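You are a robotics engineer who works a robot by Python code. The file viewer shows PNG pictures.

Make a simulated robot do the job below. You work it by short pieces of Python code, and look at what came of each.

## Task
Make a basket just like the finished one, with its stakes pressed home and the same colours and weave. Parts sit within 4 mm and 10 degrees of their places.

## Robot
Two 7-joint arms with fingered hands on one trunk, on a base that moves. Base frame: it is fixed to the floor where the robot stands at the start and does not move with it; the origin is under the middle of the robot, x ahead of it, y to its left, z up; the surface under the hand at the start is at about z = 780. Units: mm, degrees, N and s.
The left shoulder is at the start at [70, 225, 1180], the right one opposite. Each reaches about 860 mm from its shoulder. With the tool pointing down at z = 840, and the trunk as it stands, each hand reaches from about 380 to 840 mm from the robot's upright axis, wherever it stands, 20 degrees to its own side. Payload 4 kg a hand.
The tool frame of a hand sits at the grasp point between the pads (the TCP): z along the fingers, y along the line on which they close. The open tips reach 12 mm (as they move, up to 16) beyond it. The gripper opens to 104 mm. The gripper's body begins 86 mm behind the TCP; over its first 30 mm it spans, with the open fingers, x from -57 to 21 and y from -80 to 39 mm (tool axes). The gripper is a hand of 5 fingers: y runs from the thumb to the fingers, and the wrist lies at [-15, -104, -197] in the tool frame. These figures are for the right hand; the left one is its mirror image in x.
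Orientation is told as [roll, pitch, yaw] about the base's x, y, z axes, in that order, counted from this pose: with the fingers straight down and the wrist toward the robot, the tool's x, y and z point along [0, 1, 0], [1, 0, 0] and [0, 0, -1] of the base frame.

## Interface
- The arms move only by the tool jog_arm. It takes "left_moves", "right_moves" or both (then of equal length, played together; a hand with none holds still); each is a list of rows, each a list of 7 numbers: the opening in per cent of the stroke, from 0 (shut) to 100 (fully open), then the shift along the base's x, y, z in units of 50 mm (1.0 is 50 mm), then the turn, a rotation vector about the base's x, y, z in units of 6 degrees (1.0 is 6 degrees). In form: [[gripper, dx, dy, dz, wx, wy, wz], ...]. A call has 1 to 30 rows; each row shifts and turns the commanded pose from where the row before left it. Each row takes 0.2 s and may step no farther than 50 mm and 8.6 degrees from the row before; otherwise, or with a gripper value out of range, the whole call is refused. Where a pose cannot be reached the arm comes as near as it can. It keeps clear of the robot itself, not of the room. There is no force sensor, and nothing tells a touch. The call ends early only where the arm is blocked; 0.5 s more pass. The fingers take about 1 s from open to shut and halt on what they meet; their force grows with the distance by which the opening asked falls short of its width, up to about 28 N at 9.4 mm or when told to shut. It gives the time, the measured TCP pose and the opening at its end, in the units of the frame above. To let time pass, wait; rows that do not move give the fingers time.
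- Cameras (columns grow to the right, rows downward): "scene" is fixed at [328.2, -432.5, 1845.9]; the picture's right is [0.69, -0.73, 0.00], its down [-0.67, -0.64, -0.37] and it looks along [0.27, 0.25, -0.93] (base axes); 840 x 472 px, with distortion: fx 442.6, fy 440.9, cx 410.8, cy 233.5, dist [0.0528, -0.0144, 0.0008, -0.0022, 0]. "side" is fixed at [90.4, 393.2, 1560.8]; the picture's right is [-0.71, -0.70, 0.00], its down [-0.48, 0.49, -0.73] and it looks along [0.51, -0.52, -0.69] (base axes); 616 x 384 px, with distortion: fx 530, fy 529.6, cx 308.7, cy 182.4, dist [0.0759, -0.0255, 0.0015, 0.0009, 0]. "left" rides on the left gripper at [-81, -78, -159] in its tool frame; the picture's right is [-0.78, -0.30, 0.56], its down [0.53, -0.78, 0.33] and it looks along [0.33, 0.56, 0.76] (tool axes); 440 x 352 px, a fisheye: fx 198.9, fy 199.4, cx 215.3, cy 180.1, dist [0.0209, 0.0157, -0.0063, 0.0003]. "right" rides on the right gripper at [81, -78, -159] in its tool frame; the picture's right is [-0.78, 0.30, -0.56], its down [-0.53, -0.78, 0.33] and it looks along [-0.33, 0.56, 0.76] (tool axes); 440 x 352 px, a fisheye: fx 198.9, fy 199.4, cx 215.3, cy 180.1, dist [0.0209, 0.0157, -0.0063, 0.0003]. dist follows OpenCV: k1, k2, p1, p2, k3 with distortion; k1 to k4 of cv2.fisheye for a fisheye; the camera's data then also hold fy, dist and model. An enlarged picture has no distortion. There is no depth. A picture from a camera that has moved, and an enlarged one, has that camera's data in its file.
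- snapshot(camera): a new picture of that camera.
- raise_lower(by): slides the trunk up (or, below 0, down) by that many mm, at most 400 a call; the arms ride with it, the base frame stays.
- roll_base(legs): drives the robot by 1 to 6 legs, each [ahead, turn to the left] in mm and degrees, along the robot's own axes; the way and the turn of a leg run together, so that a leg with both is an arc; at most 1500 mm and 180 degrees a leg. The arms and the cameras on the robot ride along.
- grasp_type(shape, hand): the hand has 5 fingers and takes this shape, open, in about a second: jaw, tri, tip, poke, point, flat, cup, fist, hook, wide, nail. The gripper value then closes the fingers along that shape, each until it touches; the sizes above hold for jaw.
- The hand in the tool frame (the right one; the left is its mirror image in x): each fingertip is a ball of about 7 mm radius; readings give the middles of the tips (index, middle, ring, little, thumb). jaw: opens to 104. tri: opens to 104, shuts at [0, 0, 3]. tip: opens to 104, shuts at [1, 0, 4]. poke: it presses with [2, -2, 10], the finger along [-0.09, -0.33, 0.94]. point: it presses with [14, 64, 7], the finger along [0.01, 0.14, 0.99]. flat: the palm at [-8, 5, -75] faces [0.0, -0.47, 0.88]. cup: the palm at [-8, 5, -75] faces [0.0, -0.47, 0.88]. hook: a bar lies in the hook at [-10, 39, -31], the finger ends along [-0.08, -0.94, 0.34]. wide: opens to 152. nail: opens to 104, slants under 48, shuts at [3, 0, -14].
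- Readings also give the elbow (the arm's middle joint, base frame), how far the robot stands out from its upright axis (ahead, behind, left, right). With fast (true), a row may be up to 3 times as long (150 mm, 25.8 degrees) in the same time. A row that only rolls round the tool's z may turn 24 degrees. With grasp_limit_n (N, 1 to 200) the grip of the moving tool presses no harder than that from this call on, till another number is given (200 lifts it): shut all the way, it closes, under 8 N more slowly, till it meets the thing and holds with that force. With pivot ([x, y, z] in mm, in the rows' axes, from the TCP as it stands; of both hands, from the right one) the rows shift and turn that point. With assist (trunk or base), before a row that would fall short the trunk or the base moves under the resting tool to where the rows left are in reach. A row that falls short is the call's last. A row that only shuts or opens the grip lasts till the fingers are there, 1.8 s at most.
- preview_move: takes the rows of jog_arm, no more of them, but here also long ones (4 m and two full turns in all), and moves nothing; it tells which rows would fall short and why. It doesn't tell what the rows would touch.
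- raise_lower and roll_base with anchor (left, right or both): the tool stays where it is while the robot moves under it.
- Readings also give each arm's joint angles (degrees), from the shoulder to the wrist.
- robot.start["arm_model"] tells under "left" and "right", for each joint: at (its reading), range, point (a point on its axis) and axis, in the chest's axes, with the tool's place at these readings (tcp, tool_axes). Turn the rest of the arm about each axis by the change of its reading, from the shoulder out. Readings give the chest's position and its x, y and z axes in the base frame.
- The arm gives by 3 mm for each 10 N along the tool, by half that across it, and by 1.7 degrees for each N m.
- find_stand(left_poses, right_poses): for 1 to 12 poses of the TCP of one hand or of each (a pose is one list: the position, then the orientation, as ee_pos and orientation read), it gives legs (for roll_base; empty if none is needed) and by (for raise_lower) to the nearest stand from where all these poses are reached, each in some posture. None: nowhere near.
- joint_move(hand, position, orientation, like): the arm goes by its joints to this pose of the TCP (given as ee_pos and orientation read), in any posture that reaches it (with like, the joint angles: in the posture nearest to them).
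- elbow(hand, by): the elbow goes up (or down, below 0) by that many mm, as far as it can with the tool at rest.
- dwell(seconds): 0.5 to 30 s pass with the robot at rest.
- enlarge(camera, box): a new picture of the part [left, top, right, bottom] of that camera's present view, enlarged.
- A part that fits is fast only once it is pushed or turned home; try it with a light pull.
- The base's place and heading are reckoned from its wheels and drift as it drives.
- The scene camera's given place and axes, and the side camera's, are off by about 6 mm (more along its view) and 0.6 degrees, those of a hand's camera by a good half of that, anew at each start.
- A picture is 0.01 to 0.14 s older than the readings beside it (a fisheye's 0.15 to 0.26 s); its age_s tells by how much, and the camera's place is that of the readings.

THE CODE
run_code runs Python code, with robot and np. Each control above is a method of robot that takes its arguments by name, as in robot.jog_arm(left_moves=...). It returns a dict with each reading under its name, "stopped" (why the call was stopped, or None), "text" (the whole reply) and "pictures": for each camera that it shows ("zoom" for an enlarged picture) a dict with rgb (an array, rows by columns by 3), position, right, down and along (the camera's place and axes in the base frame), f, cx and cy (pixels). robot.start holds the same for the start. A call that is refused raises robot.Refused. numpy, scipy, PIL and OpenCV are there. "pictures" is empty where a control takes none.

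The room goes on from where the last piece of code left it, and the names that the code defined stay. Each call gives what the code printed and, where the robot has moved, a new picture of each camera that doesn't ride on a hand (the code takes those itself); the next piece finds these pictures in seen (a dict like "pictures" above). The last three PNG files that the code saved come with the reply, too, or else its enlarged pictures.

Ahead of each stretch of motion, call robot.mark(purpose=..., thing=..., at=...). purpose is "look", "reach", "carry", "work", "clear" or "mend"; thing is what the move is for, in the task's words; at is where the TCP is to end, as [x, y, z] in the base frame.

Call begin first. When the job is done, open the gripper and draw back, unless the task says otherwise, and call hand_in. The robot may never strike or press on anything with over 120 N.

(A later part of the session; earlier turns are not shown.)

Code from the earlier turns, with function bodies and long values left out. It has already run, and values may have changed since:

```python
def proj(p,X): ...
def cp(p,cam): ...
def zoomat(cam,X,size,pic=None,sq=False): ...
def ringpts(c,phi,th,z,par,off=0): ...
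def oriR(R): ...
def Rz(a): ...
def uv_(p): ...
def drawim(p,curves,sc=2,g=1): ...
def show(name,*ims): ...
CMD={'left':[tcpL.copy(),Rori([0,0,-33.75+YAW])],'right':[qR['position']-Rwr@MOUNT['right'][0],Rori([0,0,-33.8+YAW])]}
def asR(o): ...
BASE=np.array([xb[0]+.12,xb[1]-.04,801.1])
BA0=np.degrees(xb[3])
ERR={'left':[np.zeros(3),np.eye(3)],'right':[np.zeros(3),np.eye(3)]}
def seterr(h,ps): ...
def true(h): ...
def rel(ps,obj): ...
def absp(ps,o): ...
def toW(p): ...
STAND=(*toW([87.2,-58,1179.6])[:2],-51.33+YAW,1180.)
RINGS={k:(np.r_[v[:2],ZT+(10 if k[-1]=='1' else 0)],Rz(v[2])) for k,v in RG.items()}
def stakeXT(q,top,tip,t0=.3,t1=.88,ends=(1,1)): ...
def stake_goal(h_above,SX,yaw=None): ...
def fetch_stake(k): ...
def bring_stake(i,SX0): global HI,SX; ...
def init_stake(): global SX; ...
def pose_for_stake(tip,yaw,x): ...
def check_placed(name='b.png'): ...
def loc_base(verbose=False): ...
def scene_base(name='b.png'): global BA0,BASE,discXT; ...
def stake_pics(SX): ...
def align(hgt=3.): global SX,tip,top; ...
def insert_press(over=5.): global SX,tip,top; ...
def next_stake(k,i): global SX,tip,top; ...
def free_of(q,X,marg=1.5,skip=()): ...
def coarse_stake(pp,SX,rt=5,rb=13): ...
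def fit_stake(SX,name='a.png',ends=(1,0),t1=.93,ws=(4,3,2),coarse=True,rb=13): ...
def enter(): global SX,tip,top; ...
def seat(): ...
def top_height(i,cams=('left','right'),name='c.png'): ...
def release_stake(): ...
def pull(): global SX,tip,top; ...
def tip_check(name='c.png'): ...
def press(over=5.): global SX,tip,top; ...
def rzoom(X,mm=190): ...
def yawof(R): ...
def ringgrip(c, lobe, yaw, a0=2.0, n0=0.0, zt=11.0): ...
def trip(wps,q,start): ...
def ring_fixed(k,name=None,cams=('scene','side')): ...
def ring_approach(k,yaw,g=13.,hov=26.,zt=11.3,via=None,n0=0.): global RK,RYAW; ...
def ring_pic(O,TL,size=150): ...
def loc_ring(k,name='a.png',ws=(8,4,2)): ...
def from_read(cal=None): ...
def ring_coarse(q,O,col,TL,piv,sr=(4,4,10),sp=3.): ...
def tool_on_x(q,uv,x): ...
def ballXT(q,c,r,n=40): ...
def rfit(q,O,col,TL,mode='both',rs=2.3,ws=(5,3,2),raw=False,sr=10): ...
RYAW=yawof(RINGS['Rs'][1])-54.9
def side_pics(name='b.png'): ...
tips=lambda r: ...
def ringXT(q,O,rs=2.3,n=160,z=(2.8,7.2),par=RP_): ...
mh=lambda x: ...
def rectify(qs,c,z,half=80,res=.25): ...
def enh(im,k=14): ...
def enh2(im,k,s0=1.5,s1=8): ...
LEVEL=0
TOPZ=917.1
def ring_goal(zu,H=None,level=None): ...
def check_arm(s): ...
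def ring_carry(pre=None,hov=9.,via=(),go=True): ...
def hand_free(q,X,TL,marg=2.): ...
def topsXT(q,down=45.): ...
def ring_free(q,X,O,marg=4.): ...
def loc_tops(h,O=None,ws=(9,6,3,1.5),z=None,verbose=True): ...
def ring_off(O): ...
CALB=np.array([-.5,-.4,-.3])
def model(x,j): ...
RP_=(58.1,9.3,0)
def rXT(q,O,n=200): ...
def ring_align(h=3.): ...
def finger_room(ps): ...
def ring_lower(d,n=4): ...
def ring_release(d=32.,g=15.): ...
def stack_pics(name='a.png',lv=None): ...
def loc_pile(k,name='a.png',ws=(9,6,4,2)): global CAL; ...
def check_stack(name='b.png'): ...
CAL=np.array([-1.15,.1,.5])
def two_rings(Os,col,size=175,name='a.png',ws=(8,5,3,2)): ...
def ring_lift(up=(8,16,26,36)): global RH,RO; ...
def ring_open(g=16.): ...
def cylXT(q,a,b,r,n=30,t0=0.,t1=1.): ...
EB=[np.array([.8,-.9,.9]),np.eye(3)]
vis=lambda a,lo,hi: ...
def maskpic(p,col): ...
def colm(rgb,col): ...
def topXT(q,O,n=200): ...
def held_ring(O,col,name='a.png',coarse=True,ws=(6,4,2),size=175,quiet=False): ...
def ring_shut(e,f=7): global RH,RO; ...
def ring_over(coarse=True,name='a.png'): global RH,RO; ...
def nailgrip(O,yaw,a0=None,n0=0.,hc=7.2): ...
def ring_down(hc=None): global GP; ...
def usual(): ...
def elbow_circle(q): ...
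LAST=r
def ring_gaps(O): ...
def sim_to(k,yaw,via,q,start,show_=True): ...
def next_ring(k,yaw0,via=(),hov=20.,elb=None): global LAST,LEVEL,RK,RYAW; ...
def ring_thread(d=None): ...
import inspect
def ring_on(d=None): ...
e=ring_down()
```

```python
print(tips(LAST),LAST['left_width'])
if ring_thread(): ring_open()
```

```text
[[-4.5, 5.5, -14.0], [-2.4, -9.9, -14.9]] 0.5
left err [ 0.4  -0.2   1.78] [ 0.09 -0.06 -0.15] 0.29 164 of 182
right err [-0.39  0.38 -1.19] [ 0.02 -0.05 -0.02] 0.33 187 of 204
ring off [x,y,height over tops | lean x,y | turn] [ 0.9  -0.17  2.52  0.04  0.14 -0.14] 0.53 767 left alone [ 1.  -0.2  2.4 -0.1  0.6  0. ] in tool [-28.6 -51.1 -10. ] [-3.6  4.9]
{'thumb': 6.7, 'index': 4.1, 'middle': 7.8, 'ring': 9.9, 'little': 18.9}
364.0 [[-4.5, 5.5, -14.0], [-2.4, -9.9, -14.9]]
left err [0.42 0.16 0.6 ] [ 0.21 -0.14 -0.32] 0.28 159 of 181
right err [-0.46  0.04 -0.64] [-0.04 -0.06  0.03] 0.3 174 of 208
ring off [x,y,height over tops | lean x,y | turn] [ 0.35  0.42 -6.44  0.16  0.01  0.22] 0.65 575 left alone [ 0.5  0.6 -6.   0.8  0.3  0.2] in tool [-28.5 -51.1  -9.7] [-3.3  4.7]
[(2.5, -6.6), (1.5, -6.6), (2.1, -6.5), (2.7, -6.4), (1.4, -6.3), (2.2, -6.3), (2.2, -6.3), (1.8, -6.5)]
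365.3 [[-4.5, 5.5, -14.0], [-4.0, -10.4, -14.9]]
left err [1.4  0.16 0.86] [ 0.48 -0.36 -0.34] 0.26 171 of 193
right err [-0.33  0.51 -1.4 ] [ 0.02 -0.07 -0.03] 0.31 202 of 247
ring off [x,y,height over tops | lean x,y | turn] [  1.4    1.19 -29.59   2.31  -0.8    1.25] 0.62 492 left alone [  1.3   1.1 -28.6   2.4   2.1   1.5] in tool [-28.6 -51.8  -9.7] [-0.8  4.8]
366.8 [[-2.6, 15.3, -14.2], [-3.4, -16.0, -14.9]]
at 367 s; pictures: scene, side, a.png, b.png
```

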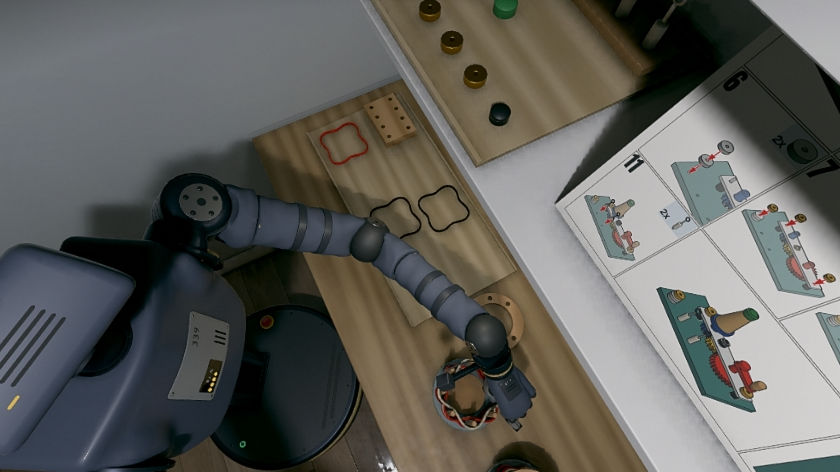

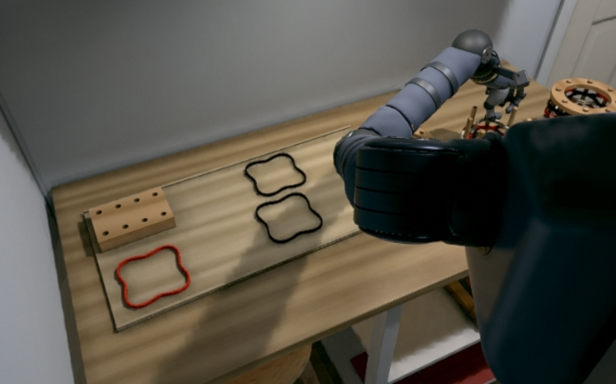

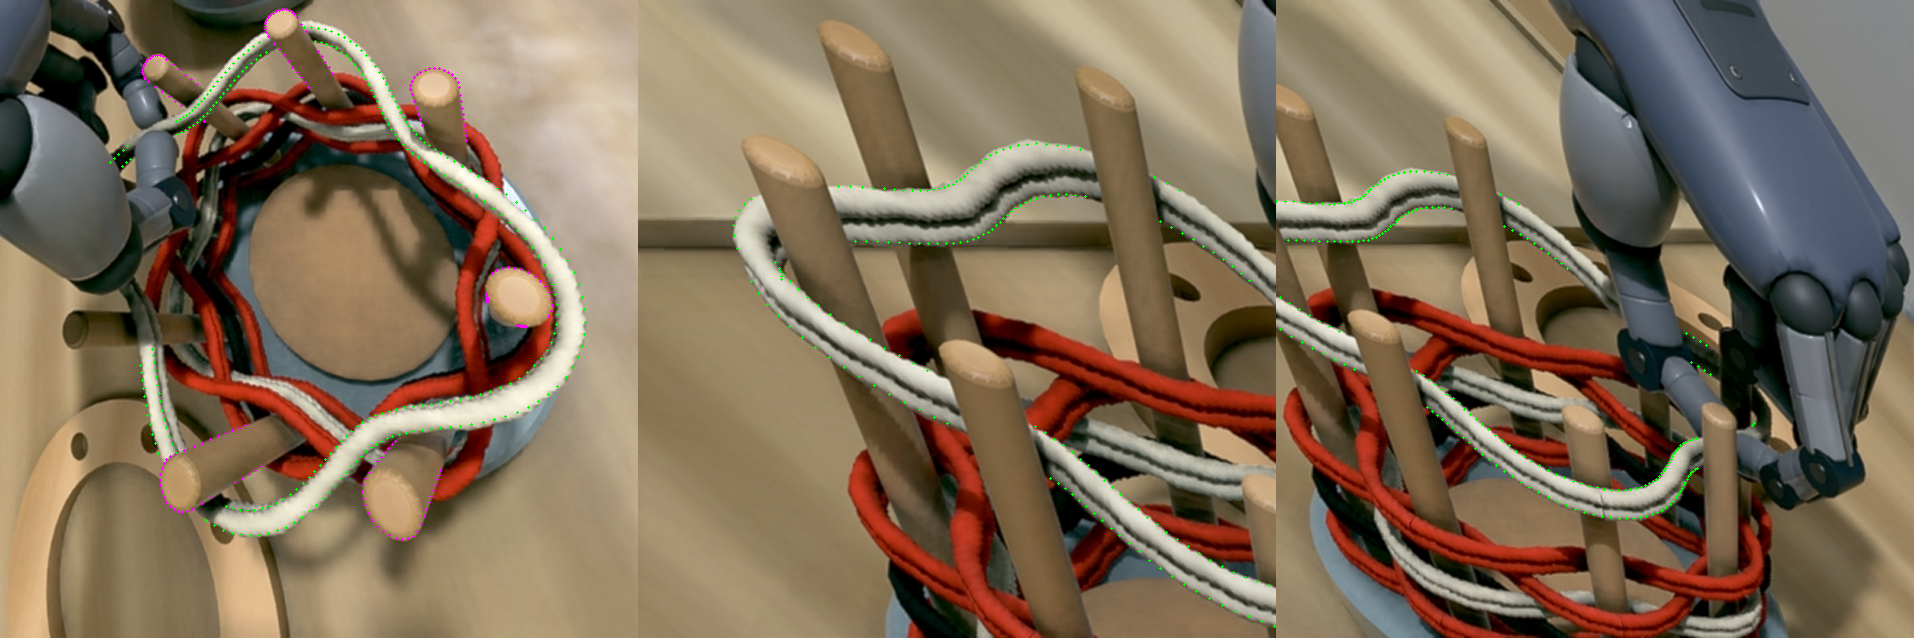

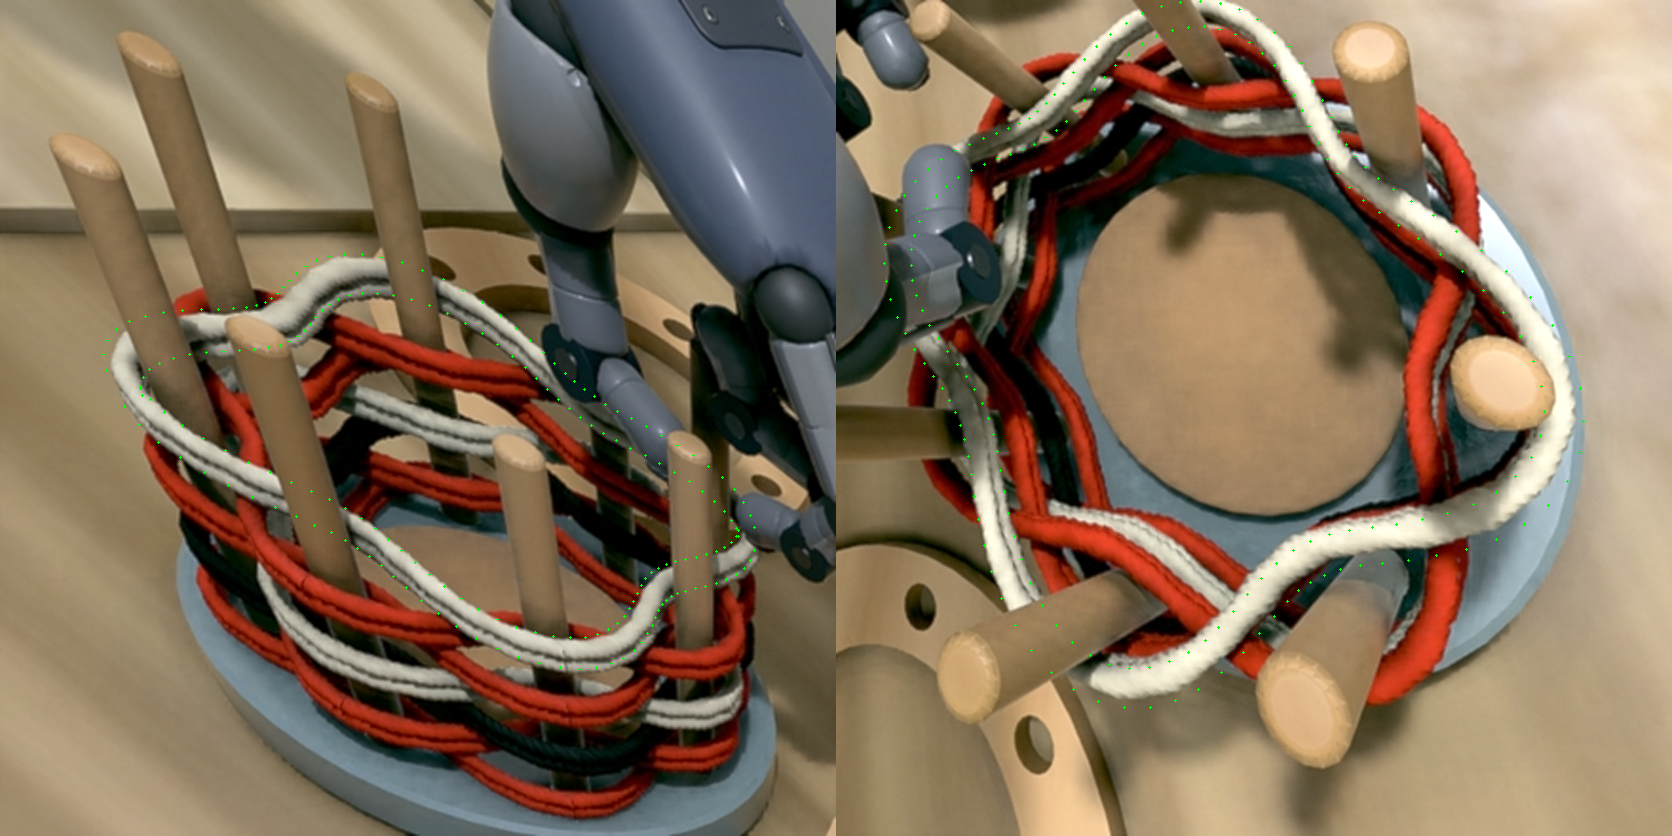

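```python
K0old=RINGS['K0']
# coarse search for K0 in side cam
import itertools
q=cp(zoomat('side',K0old[0]+[10,15,0],140),'d'); m=maskpic(q,'K')
best=[]
for dx in range(-10,41,5):
  for dy in range(-10,41,5):
    for a in range(-20,21,10):
        O=(K0old[0]+[dx,dy,0],Rz(a)@K0old[1]); c=ringpts((0,0),0,np.linspace(0,2*np.pi,90),5,RP_)@O[1].T+O[0]; uv=proj(q,c).round().astype(int)
        g=q['rgb'].mean(2); uv=np.clip(uv,0,[g.shape[1]-1,g.shape[0]-1]); best.append((g[uv[:,1],uv[:,0]].mean(),dx,dy,a))
best.sort(); print(best[:4]); _,dx,dy,a=best[0]
RINGS['K0']=(K0old[0]+[dx,dy,0],Rz(a)@K0old[1])
O,qs=ring_fixed('K0',cams=('side',)); RINGS['K0']=O; print(O[0],yawof(O[1]),uv_(O[0]), O[0]-K0old[0])
O2,qs2=ring_fixed('Ks'); print(O2[0],yawof(O2[1]))
show('a.png',drawim(qs[0],[ringXT(qs[0],O)[0]],1,.9),drawim(qs2[0],[ringXT(qs2[0],O2)[0],ringXT(qs2[0],O)[0]],1,.9))
c=ringpts((0,0),0,np.linspace(0,2*np.pi,72),10,RP_)@K0old[1].T+K0old[0]; t=(c-GP)@asR(RYAW); print(t[np.argsort(np.linalg.norm(t[:,:2]-[25,25],axis=1))[:14]].round(0))
print(LAST['left_fingertips'])
```

```text
[(np.float64(2.848148148148148), 20, 25, 0), (np.float64(3.003703703703704), 25, 20, 0), (np.float64(9.074074074074074), 20, 20, 0), (np.float64(14.78888888888889), 25, 25, 0)]
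K0 moved [ 3.21 -4.12  0.1 ] 0.36 215
[630.39 -98.69 788.  ] 26.90612705912121 [102.81 629.73] [23.21 20.88  0.  ]
Ks moved [-0.01 -0.   -0.01] 0.6 438
[ 743.13 -167.93  788.  ] 26.84274691558245
[[ 79. -27. -18.]
 [ 83. -23. -18.]
 [ 76. -32. -18.]
 [ 88. -19. -18.]
 [ 74. -38. -18.]
 [ 94. -18. -18.]
 [ 74. -44. -18.]
 [100. -18. -18.]
 [ 74. -50. -18.]
 [106. -19. -18.]
 [ 74. -56. -18.]
 [112. -21. -18.]
 [ 75. -61. -18.]
 [ 75. -66. -18.]]
[[-2.6, 15.3, -14.2], [8.8, -3.8, -48.8], [25.6, -7.0, -58.8], [36.2, -8.4, -64.3], [-3.4, -16.0, -14.9]]
at 367 s; pictures: a.png
```

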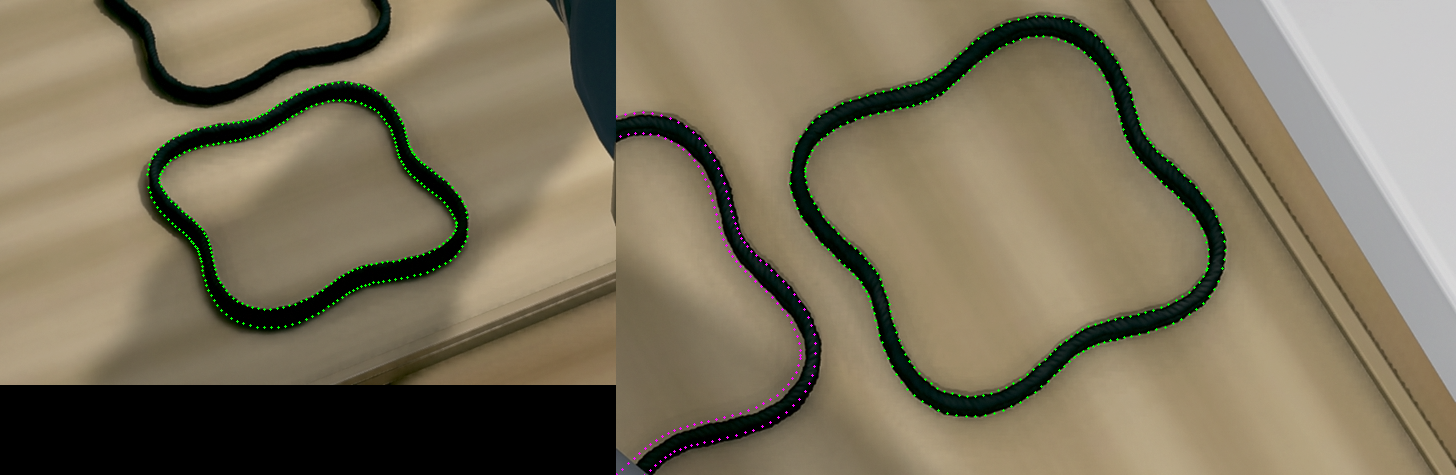

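```python
print([ (j['range']) for j in robot.start['arm_model']['left']['joints']] if 'joints' in robot.start['arm_model']['left'] else robot.start['arm_model']['left'])
q0=np.array(LAST['left_joint angles']); print(q0)
for k in ['K0','Ks']:
  for y0 in (-28,-118):
    yaw=y0+((yawof(RINGS[k][1])-54.9-y0+45)%90-45); gp=nailgrip(RINGS[k],yaw); other=RINGS['Ks' if k=='K0' else 'K0']
    c=ringpts((0,0),0,np.linspace(0,2*np.pi,144),10,RP_)@other[1].T+other[0]; t=(c-gp)@asR(yaw); i=np.argsort(np.linalg.norm(t[:,:2]-[0,25],axis=1))[:1]
    print(k,yaw,uv_(gp),'other ring nearest in tool',t[i].round(0))
  print(k); sim_to(k,yaw,[],q0,CMD['left'])
```

```text
{'at': [58.31, 9.83, -32.44, 102.63, 21.23, -114.65, 37.49], 'range': [[-66.0, 170.0], [-23.0, 147.0], [-147.0, 147.0], [2.0, 144.0], [-164.0, 164.0], [-115.0, 115.0], [-172.0, 172.0]], 'point': [[69.8, 155.2, 0.1], [69.8, 225.2, 0.0], [152.8, 242.1, -51.2], [356.9, 270.9, -157.3], [407.8, 217.1, -88.4], [476.4, 100.5, 73.3], [509.5, 100.5, 29.4]], 'axis': [[0.0, -1.0, 0.0001], [0.5252, 0.0001, 0.851], [-0.8385, -0.1707, 0.5175], [-0.1591, -0.8316, -0.532], [-0.3252, 0.553, -0.7671], [-0.4859, -0.7936, -0.3661], [-0.6018, 0.0, 0.7987]], 'slides': [False, False, False, False, False, False, False], 'tcp': [580.8, 85.5, -123.9], 'tool_axes': [[-0.0002, 1.0, -0.0001], [1.0, 0.0002, -0.0001], [-0.0001, -0.0001, -1.0]]}
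[ 52.5   9.2 -46.3  74.4  50.7 -66.7  -7.3]
K0 -27.993872940878788 [124.39 683.77] other ring nearest in tool [[ -0.  27. -18.]]
K0 -117.99387294087879 [ 48.77 651.3 ] other ring nearest in tool [[ 55.   3. -18.]]
K0
[ 53.   9. -46.  76.  50. -67.  -6.] [ 13. 530. 993.]
[ 50.  21. -42.  93.  56. -76.  -4.] [ 80. 547. 989.]
[ 39.  40. -33. 110.  68. -77. -11.] [201. 538. 986.]
[ 22.  56. -24. 110.  82. -70. -32.] [ 305.  501. 1012.]
[  4.  67. -14. 102.  97. -64. -59.] [ 365.  466. 1050.]
[  3.  64. -16.  98.  95. -62. -64.] [ 358.  461. 1031.]
q4 max 111.25045356722131 q2 max 67.33163121491972 u max 364.78305649867474
Ks -28.050136891825737 [ 93.7  812.52] other ring nearest in tool [[ -38. -124.  -18.]]
Ks -118.05013689182573 [ 18.12 779.97] other ring nearest in tool [[-105.  -24.  -18.]]
Ks
[ 53.   9. -46.  76.  50. -67.  -6.] [ 13. 530. 993.]
[ 51.  21. -41.  89.  58. -75.  -8.] [ 77. 551. 995.]
[ 43.  37. -33.  97.  71. -77. -20.] [180. 550. 995.]
[ 37.  47. -28.  87.  83. -76. -45.] [ 241.  536. 1005.]
[ 36.  50. -25.  68.  89. -80. -71.] [ 257.  534. 1013.]
[ 35.  48. -26.  62.  89. -78. -77.] [ 247.  531. 1002.]
q4 max 97.31977137527159 q2 max 50.10114550564304 u max 257.5794557865299
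at 367 s; pictures: none, as the robot has not moved
```

```python
next_ring('Ks',-118)
```

```text
rows 17 elbow u max 259 z min 993 q4 max 98 q6 min -80 end [ 35.  49. -25.  65.  89. -79. -75.]
371.4 yaw -118.05013689182573 [[-2.6, 15.3, -14.2], [-3.4, -16.0, -14.9]] elbow [253.36 534.71] 1008.6 [35.4, 48.7, -24.7, 64.4, 88.1, -79.8, -74.9]
base moved [0.09 0.   0.  ] 0.4 157
disc off [-1.58  1.09] 0.29 105
tops off [[-0.2, -0.1], [-0.1, 0.0], [-0.5, 0.3], [-0.7, 0.3], [-0.1, -0.0], [0.1, -0.2], [0.1, 0.1], [-0.1, 0.0]]
ring 7 off its place [-0.2 -1.5  0.  -0.2 -0.   0. ] 0.5 638
true-cmd [1.76 1.08 0.03] [0.92 0.06 0.1 ] true-read [-0.29 -0.77 -0.36] 0.38 210 of 331
at 371 s; pictures: scene, side, b.png, a.png
```

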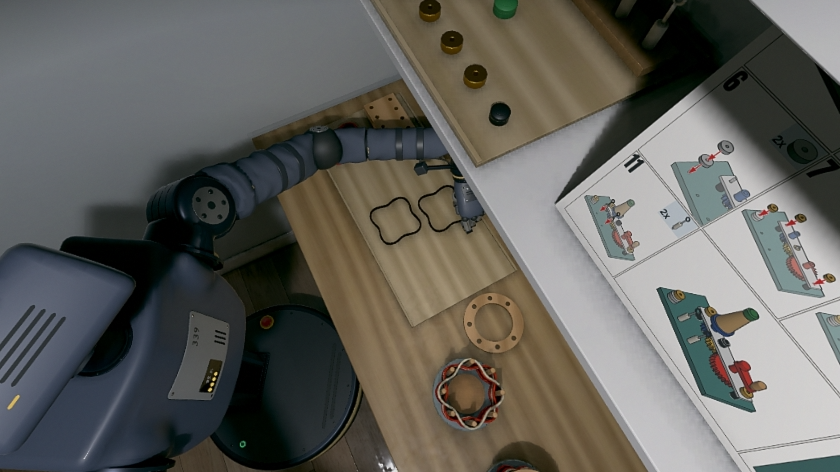

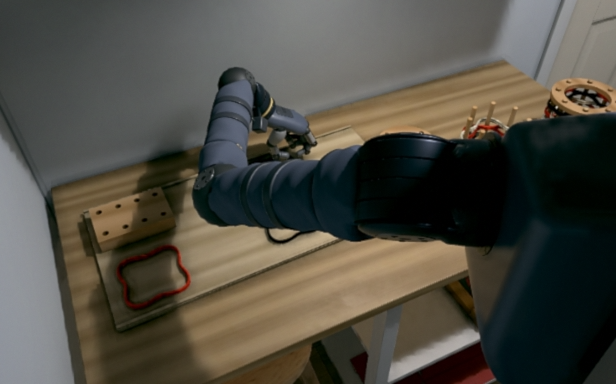

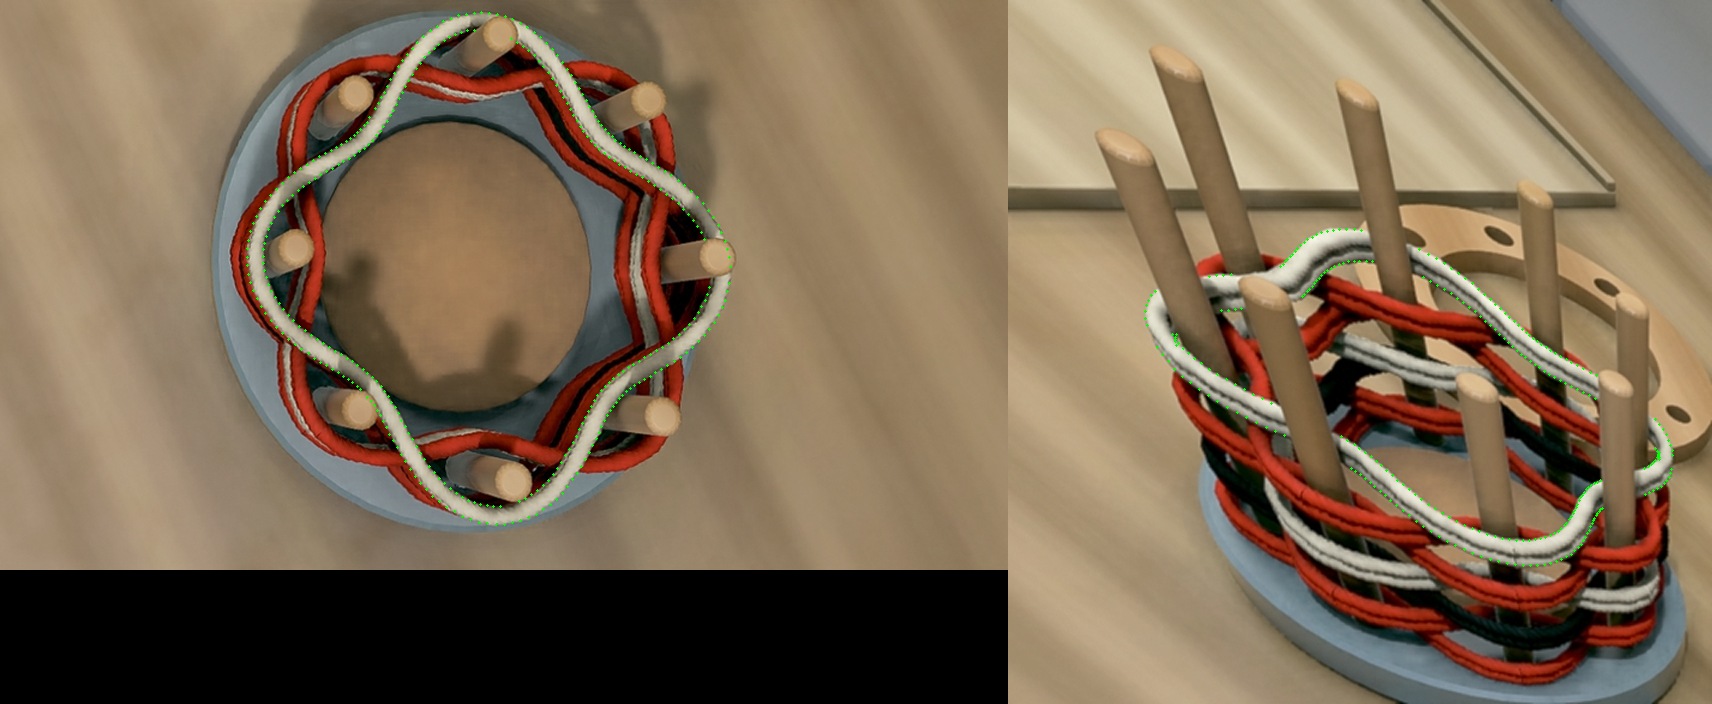

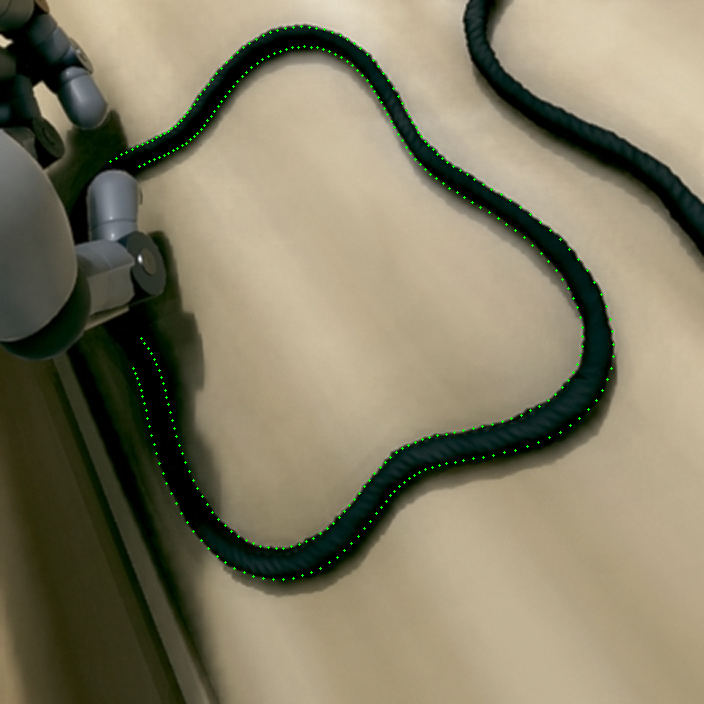

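```python
e=ring_down()
if np.abs(e).max()<3.2:
    if ring_shut(e): ring_lift()
```

```text
true-cmd [1.95 0.14 2.79] [-0.51  0.92 -0.17] true-read [-0.89  0.13  1.77] 0.44 193 of 329
372.7 [[-2.6, 15.3, -14.2], [-3.4, -16.0, -14.9]] off (tool axes) [ 1.08 -0.56 -3.26]
at 373 s; pictures: scene, side, a.png
```

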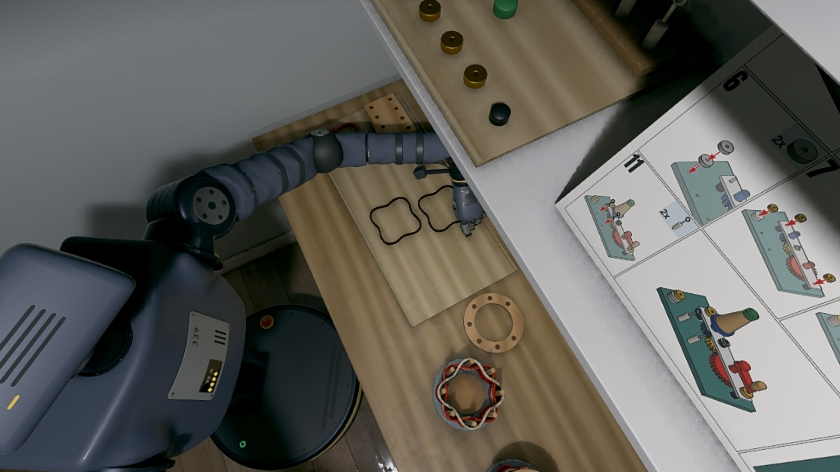

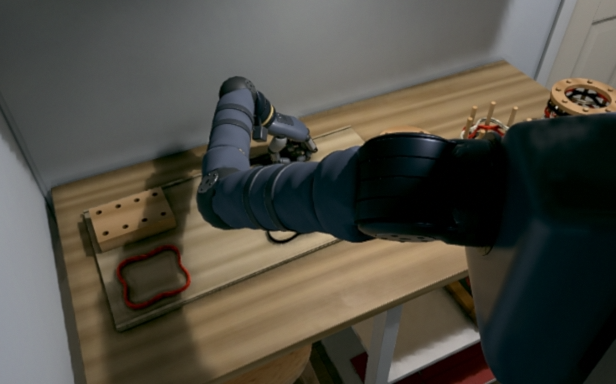

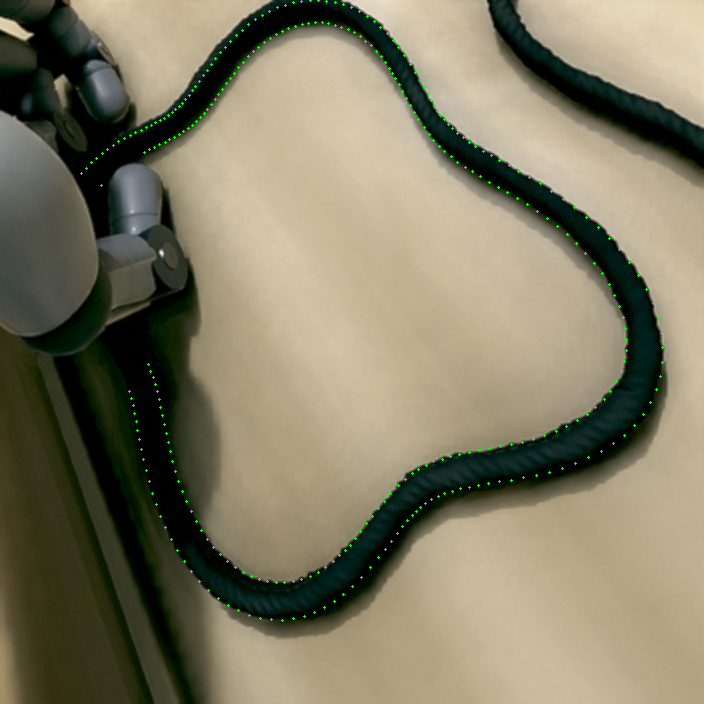

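```python
e[2]=2.2; CAL[2]=.5
if ring_shut(e): ring_lift()
```

```text
374.0 [[-3.3, 7.0, -14.3], [-3.0, -10.8, -14.8]] 3.5
ring in tool [-30.81 -49.27  -7.25] underside at pinch -7.5 up [ 0.1 -0.4] | world [ 742.2  -167.24  786.56] [ -1.84  -1.02 -63.31] 0.42 199 of 313
375.5 [[-3.8, 6.0, -14.4], [-2.4, -9.7, -15.0]] 0.7
ring in tool [-28.34 -51.56 -10.07] underside at pinch -6.8 up [-2.4  4.9] | world [ 744.19 -165.76  826.22] [  4.99   0.12 -65.18] 0.71 278 of 309
at 375 s; pictures: scene, side, a.png
```

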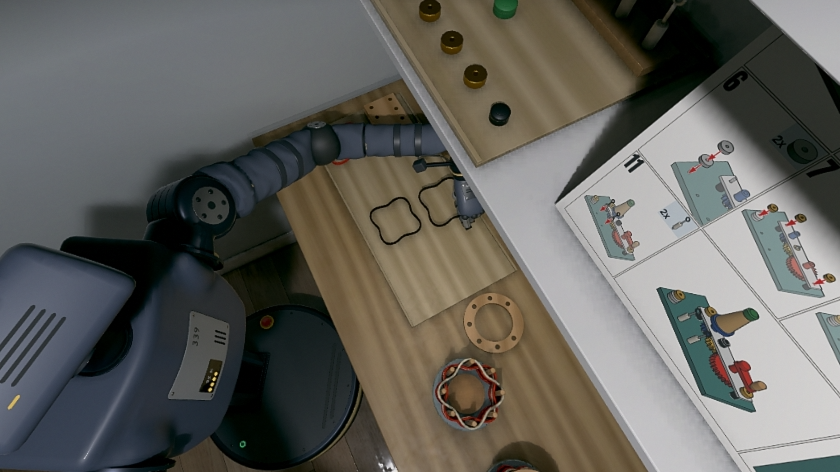

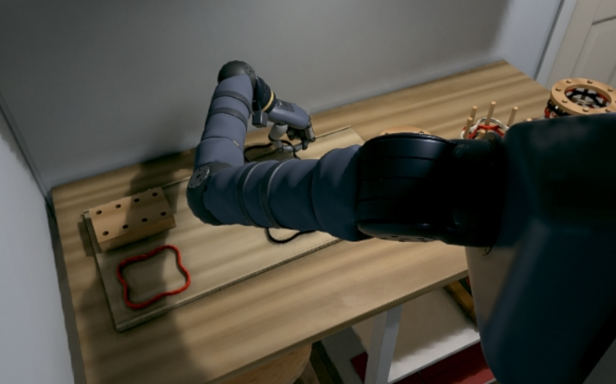

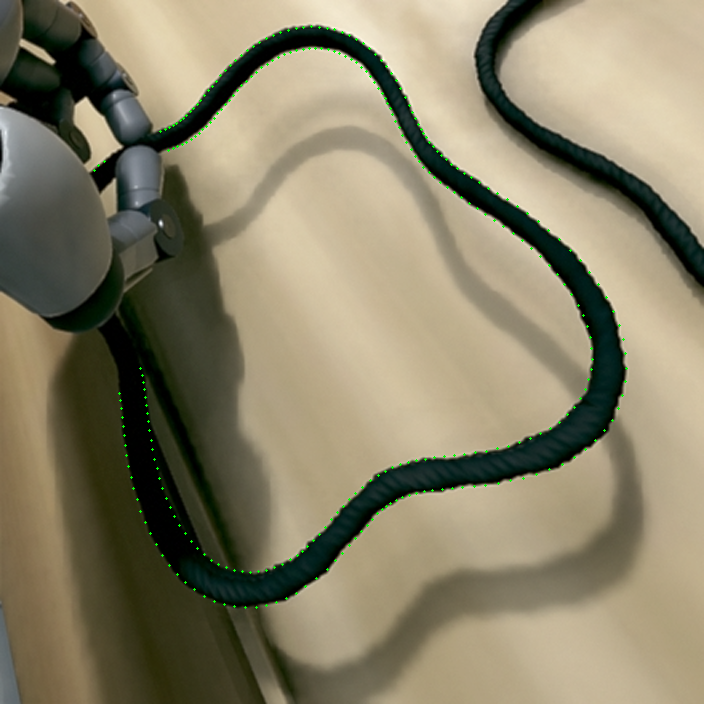

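```python
ring_carry(hov=10.); ring_over()
```

```text
rows 13 elbow u max 263 z min 980 q4 max 103 q6 min -86 end [ 50.   9. -48.  91.  16. -86.  44.]
lowest near the stakes 9.127066775862545
378.8 [[-3.8, 6.0, -14.4], [-2.4, -9.7, -15.0]] 0.7
left err [-1.79 -1.75  0.98] [-0.16 -0.48 -0.14] 0.33 153 of 177
right err [-0.45  0.27 -0.52] [ 0.01  0.02 -0.03] 0.37 210 of 208
ring off [x,y,height over tops | lean x,y | turn] [-2.32  0.14  8.82 -0.63 -1.4  -0.16] 0.67 820 left alone [-2.2  0.4  9.4 -1.3  0.4 -0.1] in tool [-27.9 -51.8  -9.3] [-3.4  6.1]
at 379 s; pictures: scene, side, a.png
```

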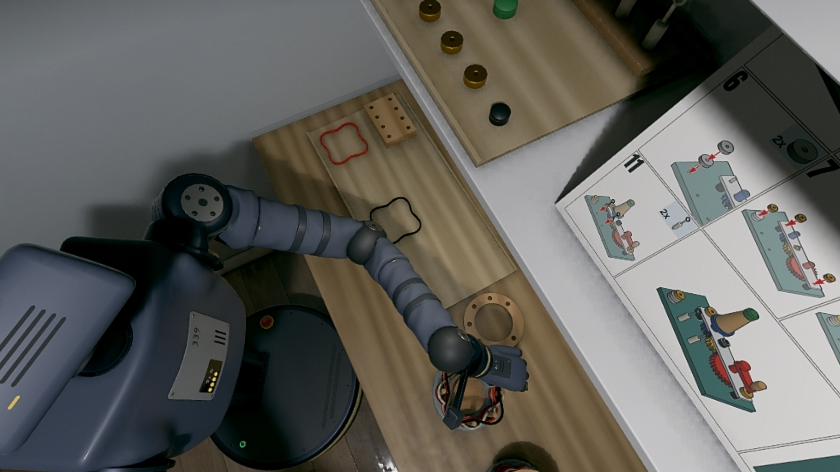

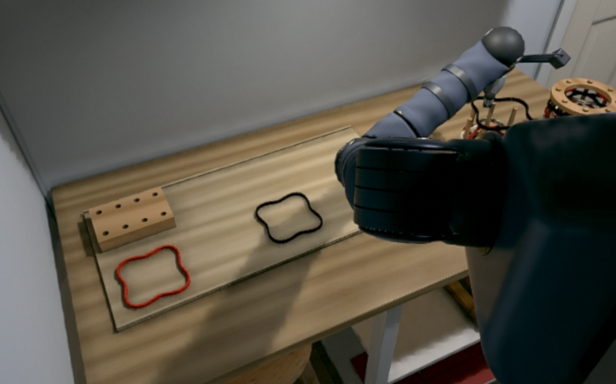

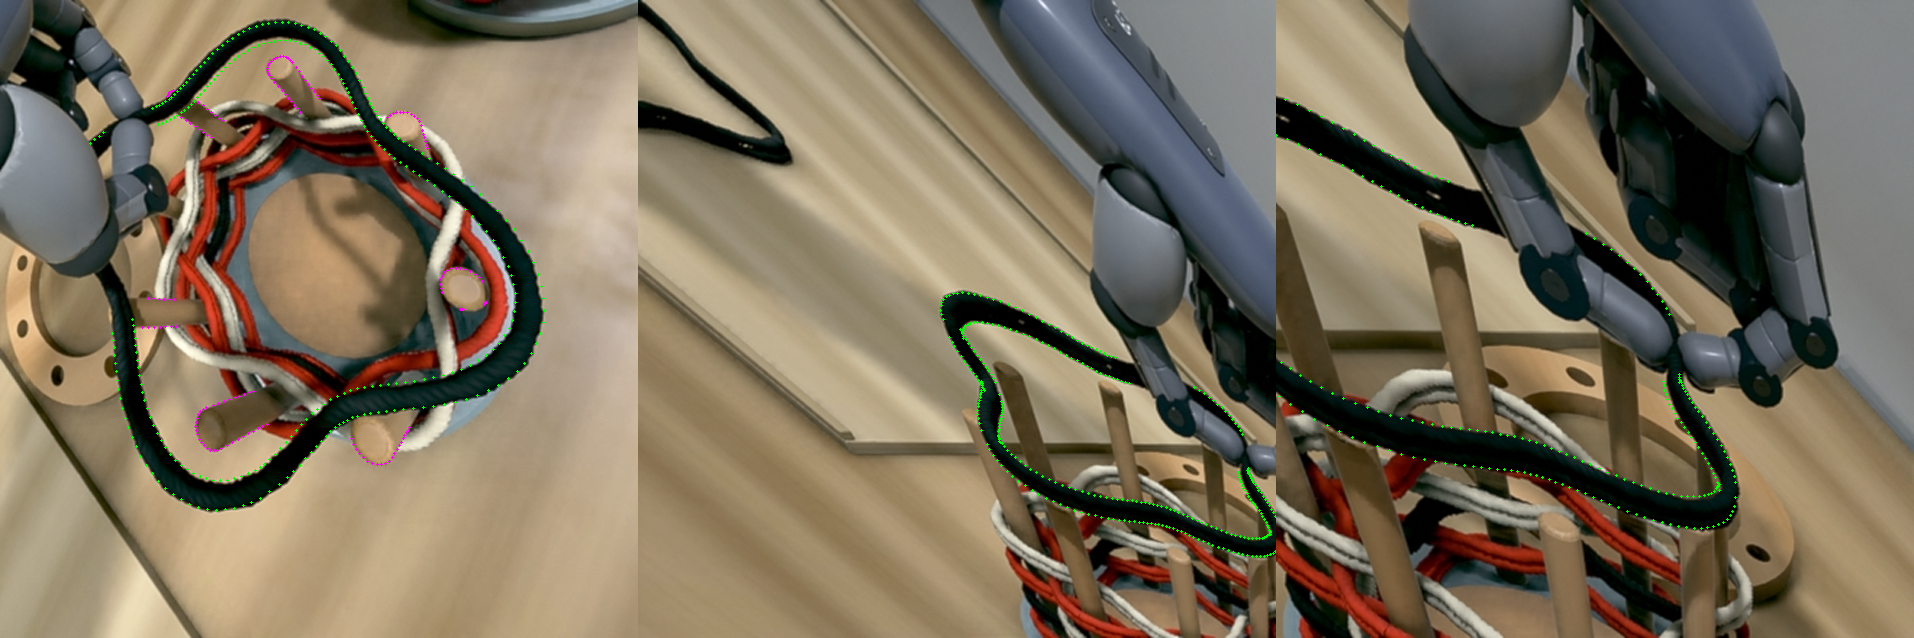

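```python
if ring_thread(): ring_open()
```

```text
left err [-1.39 -0.89  0.48] [ 1.02 -0.3  -0.13] 0.25 165 of 187
right err [-0.55  0.32 -1.27] [ 0.04 -0.05 -0.04] 0.36 185 of 198
ring off [x,y,height over tops | lean x,y | turn] [ 0.22  2.17  3.73  0.74 -0.47  1.48] 0.76 765 left alone [ 0.6  2.4  4.4 -0.2  2.2  1.4] in tool [-27.8 -52.3  -9.9] [-2.6  5.8]
{'thumb': 6.8, 'index': 4.7, 'middle': 8.7, 'ring': 11.7, 'little': 19.9}
381.0 [[-3.8, 6.0, -14.4], [-3.0, -10.0, -14.7]]
left err [0.46 3.12 5.51] [0.87 0.53 0.99] 0.46 95 of 165
right err [-0.38  0.52 -1.15] [-0.   -0.04 -0.05] 0.37 161 of 192
ring off [x,y,height over tops | lean x,y | turn] [ 1.9  -1.46 -0.14  6.45  4.53 12.73] 1.34 228 left alone [ 2.  -3.   1.8  5.6  3.4  9.5] in tool [-33.8 -43.7  -7.7] [5.1 6. ]
[(-6.1, -6.5), (-0.8, -5.1), (5.9, -0.0), (-1.5, 4.6), (-5.9, 6.6), (-5.6, 5.2), (10.9, -0.1), (-5.5, -4.3)]
may be caught
at 381 s; pictures: scene, side, a.png
```

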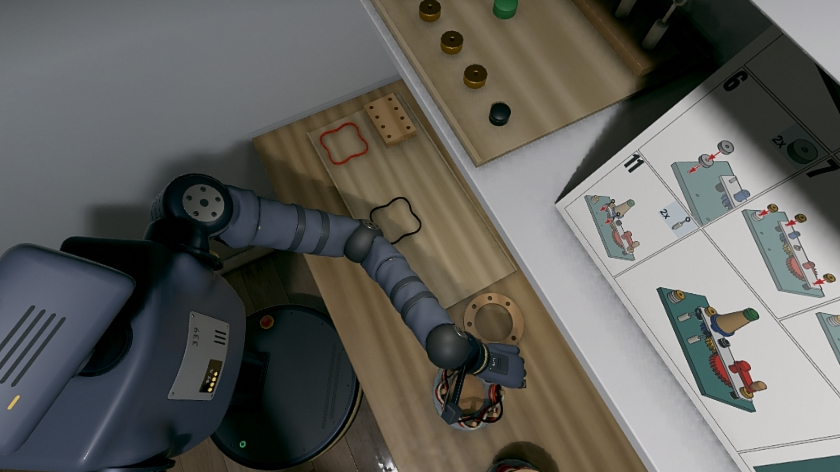

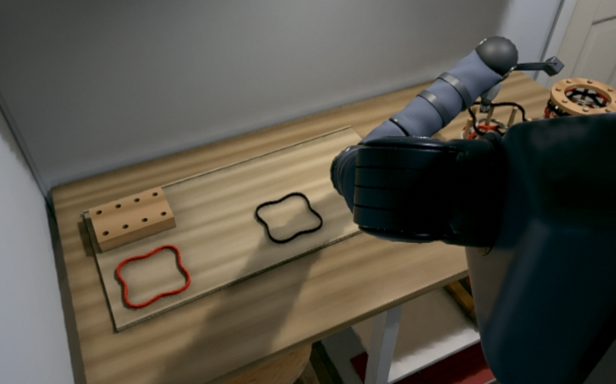

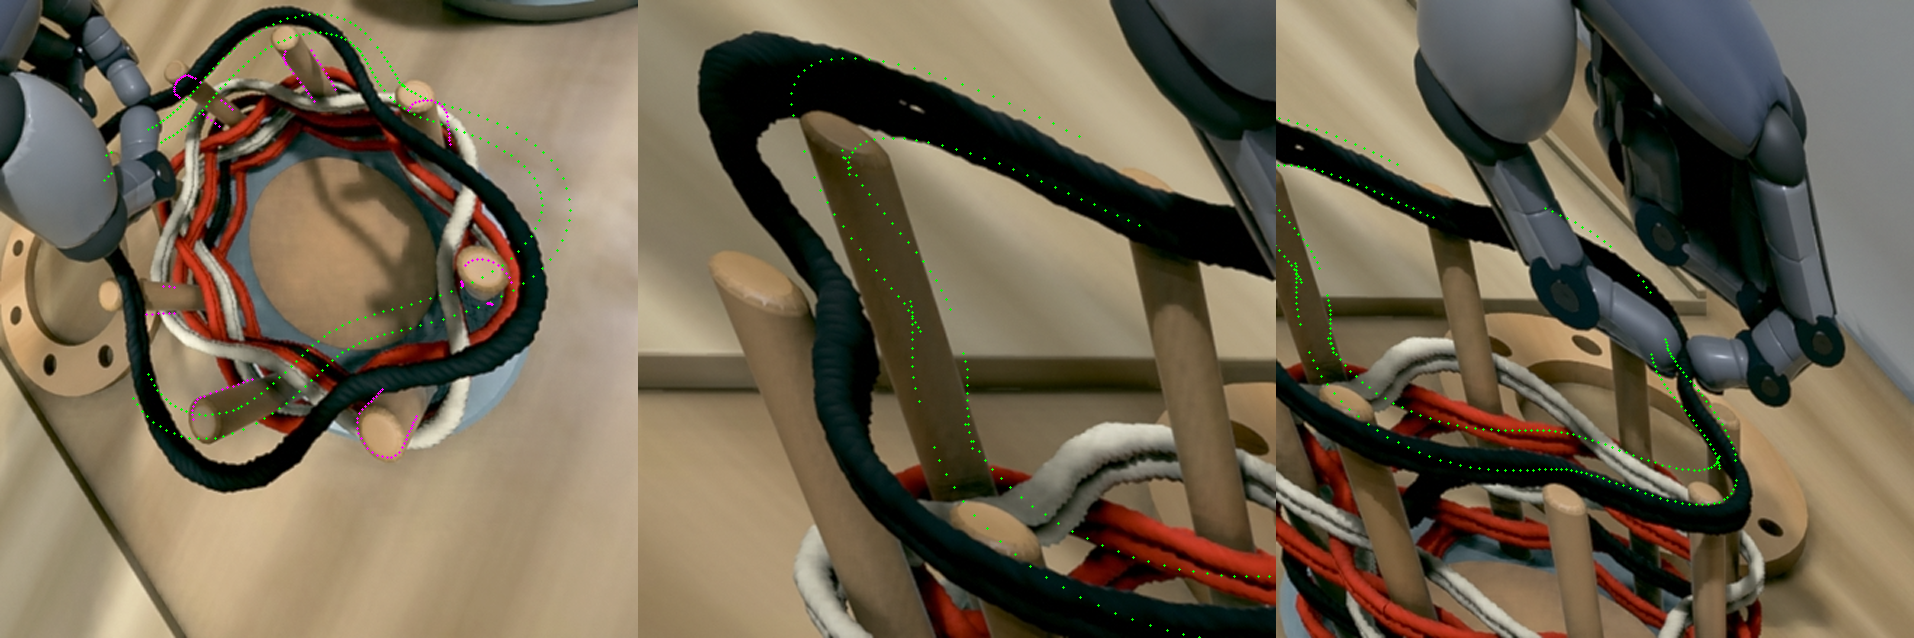

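```python
print(CALB,CAL)
ERR['left']=[toW(LAST['left_ee_pos'])+CALB-CMD['left'][0],EB[1].copy()]; print(ERR['left'][0], LAST['left_orientation'], oriR(CMD['left'][1]))
RO,RH=held_ring(absp(true('left'),usual()),'K',name='b.png'); print(ring_off(RO))
```

```text
[-0.5 -0.4 -0.3] [-0.89  0.13  0.5 ]
[-0.05 -0.59 -0.09] [-3.1, -6.0, -56.5] [ -3.49  -6.39 -55.31]
ring in tool [-31.37 -49.08 -13.71] underside at pinch -10.9 up [2.  2.2] | world [ 436.85 -510.62  915.68] [-6.69  1.66 -0.84] 0.73 187 of 306
[ 0.19 -0.8  -1.42  1.91  6.64  3.33]
at 381 s; pictures: b.png
```

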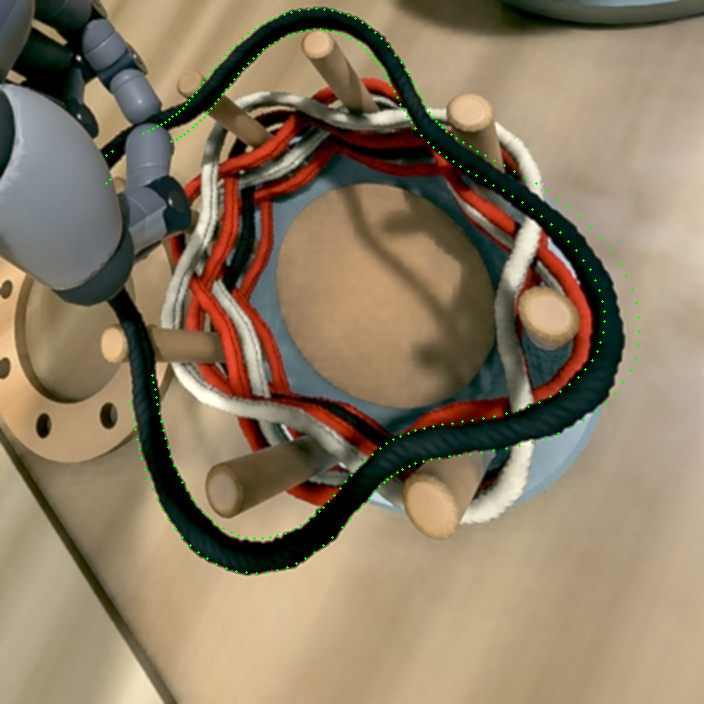

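```python
def read_pose():
    Rr=Rz(STAND[2])@asR(LAST['left_orientation']) if not np.isscalar(LAST['left_orientation']) else None
    return toW(LAST['left_ee_pos'])+CALB,Rr
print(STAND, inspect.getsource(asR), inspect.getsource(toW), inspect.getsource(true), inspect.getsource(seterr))
O0=(np.r_[BASE[:2],TOPZ-4.5],Rz(BA0+45*LEVEL+90*round((yawof(RO[1])-BA0-45*LEVEL)/90)))
ERR['left']=[toW(LAST['left_ee_pos'])+CALB-CMD['left'][0],Rz(-1.)]
RH=rel(true('left'),O0); print(RH[0],np.degrees(RH[1][:2,2])); ring_over(coarse=False); print(ring_gaps(RO))
```

```text
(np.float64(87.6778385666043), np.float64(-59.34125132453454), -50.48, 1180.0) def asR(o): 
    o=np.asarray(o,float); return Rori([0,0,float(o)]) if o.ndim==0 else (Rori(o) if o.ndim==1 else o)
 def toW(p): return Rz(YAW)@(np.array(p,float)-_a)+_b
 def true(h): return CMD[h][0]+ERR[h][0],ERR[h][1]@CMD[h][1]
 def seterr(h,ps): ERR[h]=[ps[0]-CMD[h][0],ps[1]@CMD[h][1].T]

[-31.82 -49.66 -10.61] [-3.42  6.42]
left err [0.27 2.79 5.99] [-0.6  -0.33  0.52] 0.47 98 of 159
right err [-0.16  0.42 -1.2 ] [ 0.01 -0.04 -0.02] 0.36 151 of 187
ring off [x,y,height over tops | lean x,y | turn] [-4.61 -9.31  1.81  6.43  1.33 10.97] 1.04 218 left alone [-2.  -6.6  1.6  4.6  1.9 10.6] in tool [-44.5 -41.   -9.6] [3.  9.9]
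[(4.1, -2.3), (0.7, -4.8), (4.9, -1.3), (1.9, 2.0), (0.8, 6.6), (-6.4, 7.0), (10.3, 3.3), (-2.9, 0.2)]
at 381 s; pictures: a.png
```

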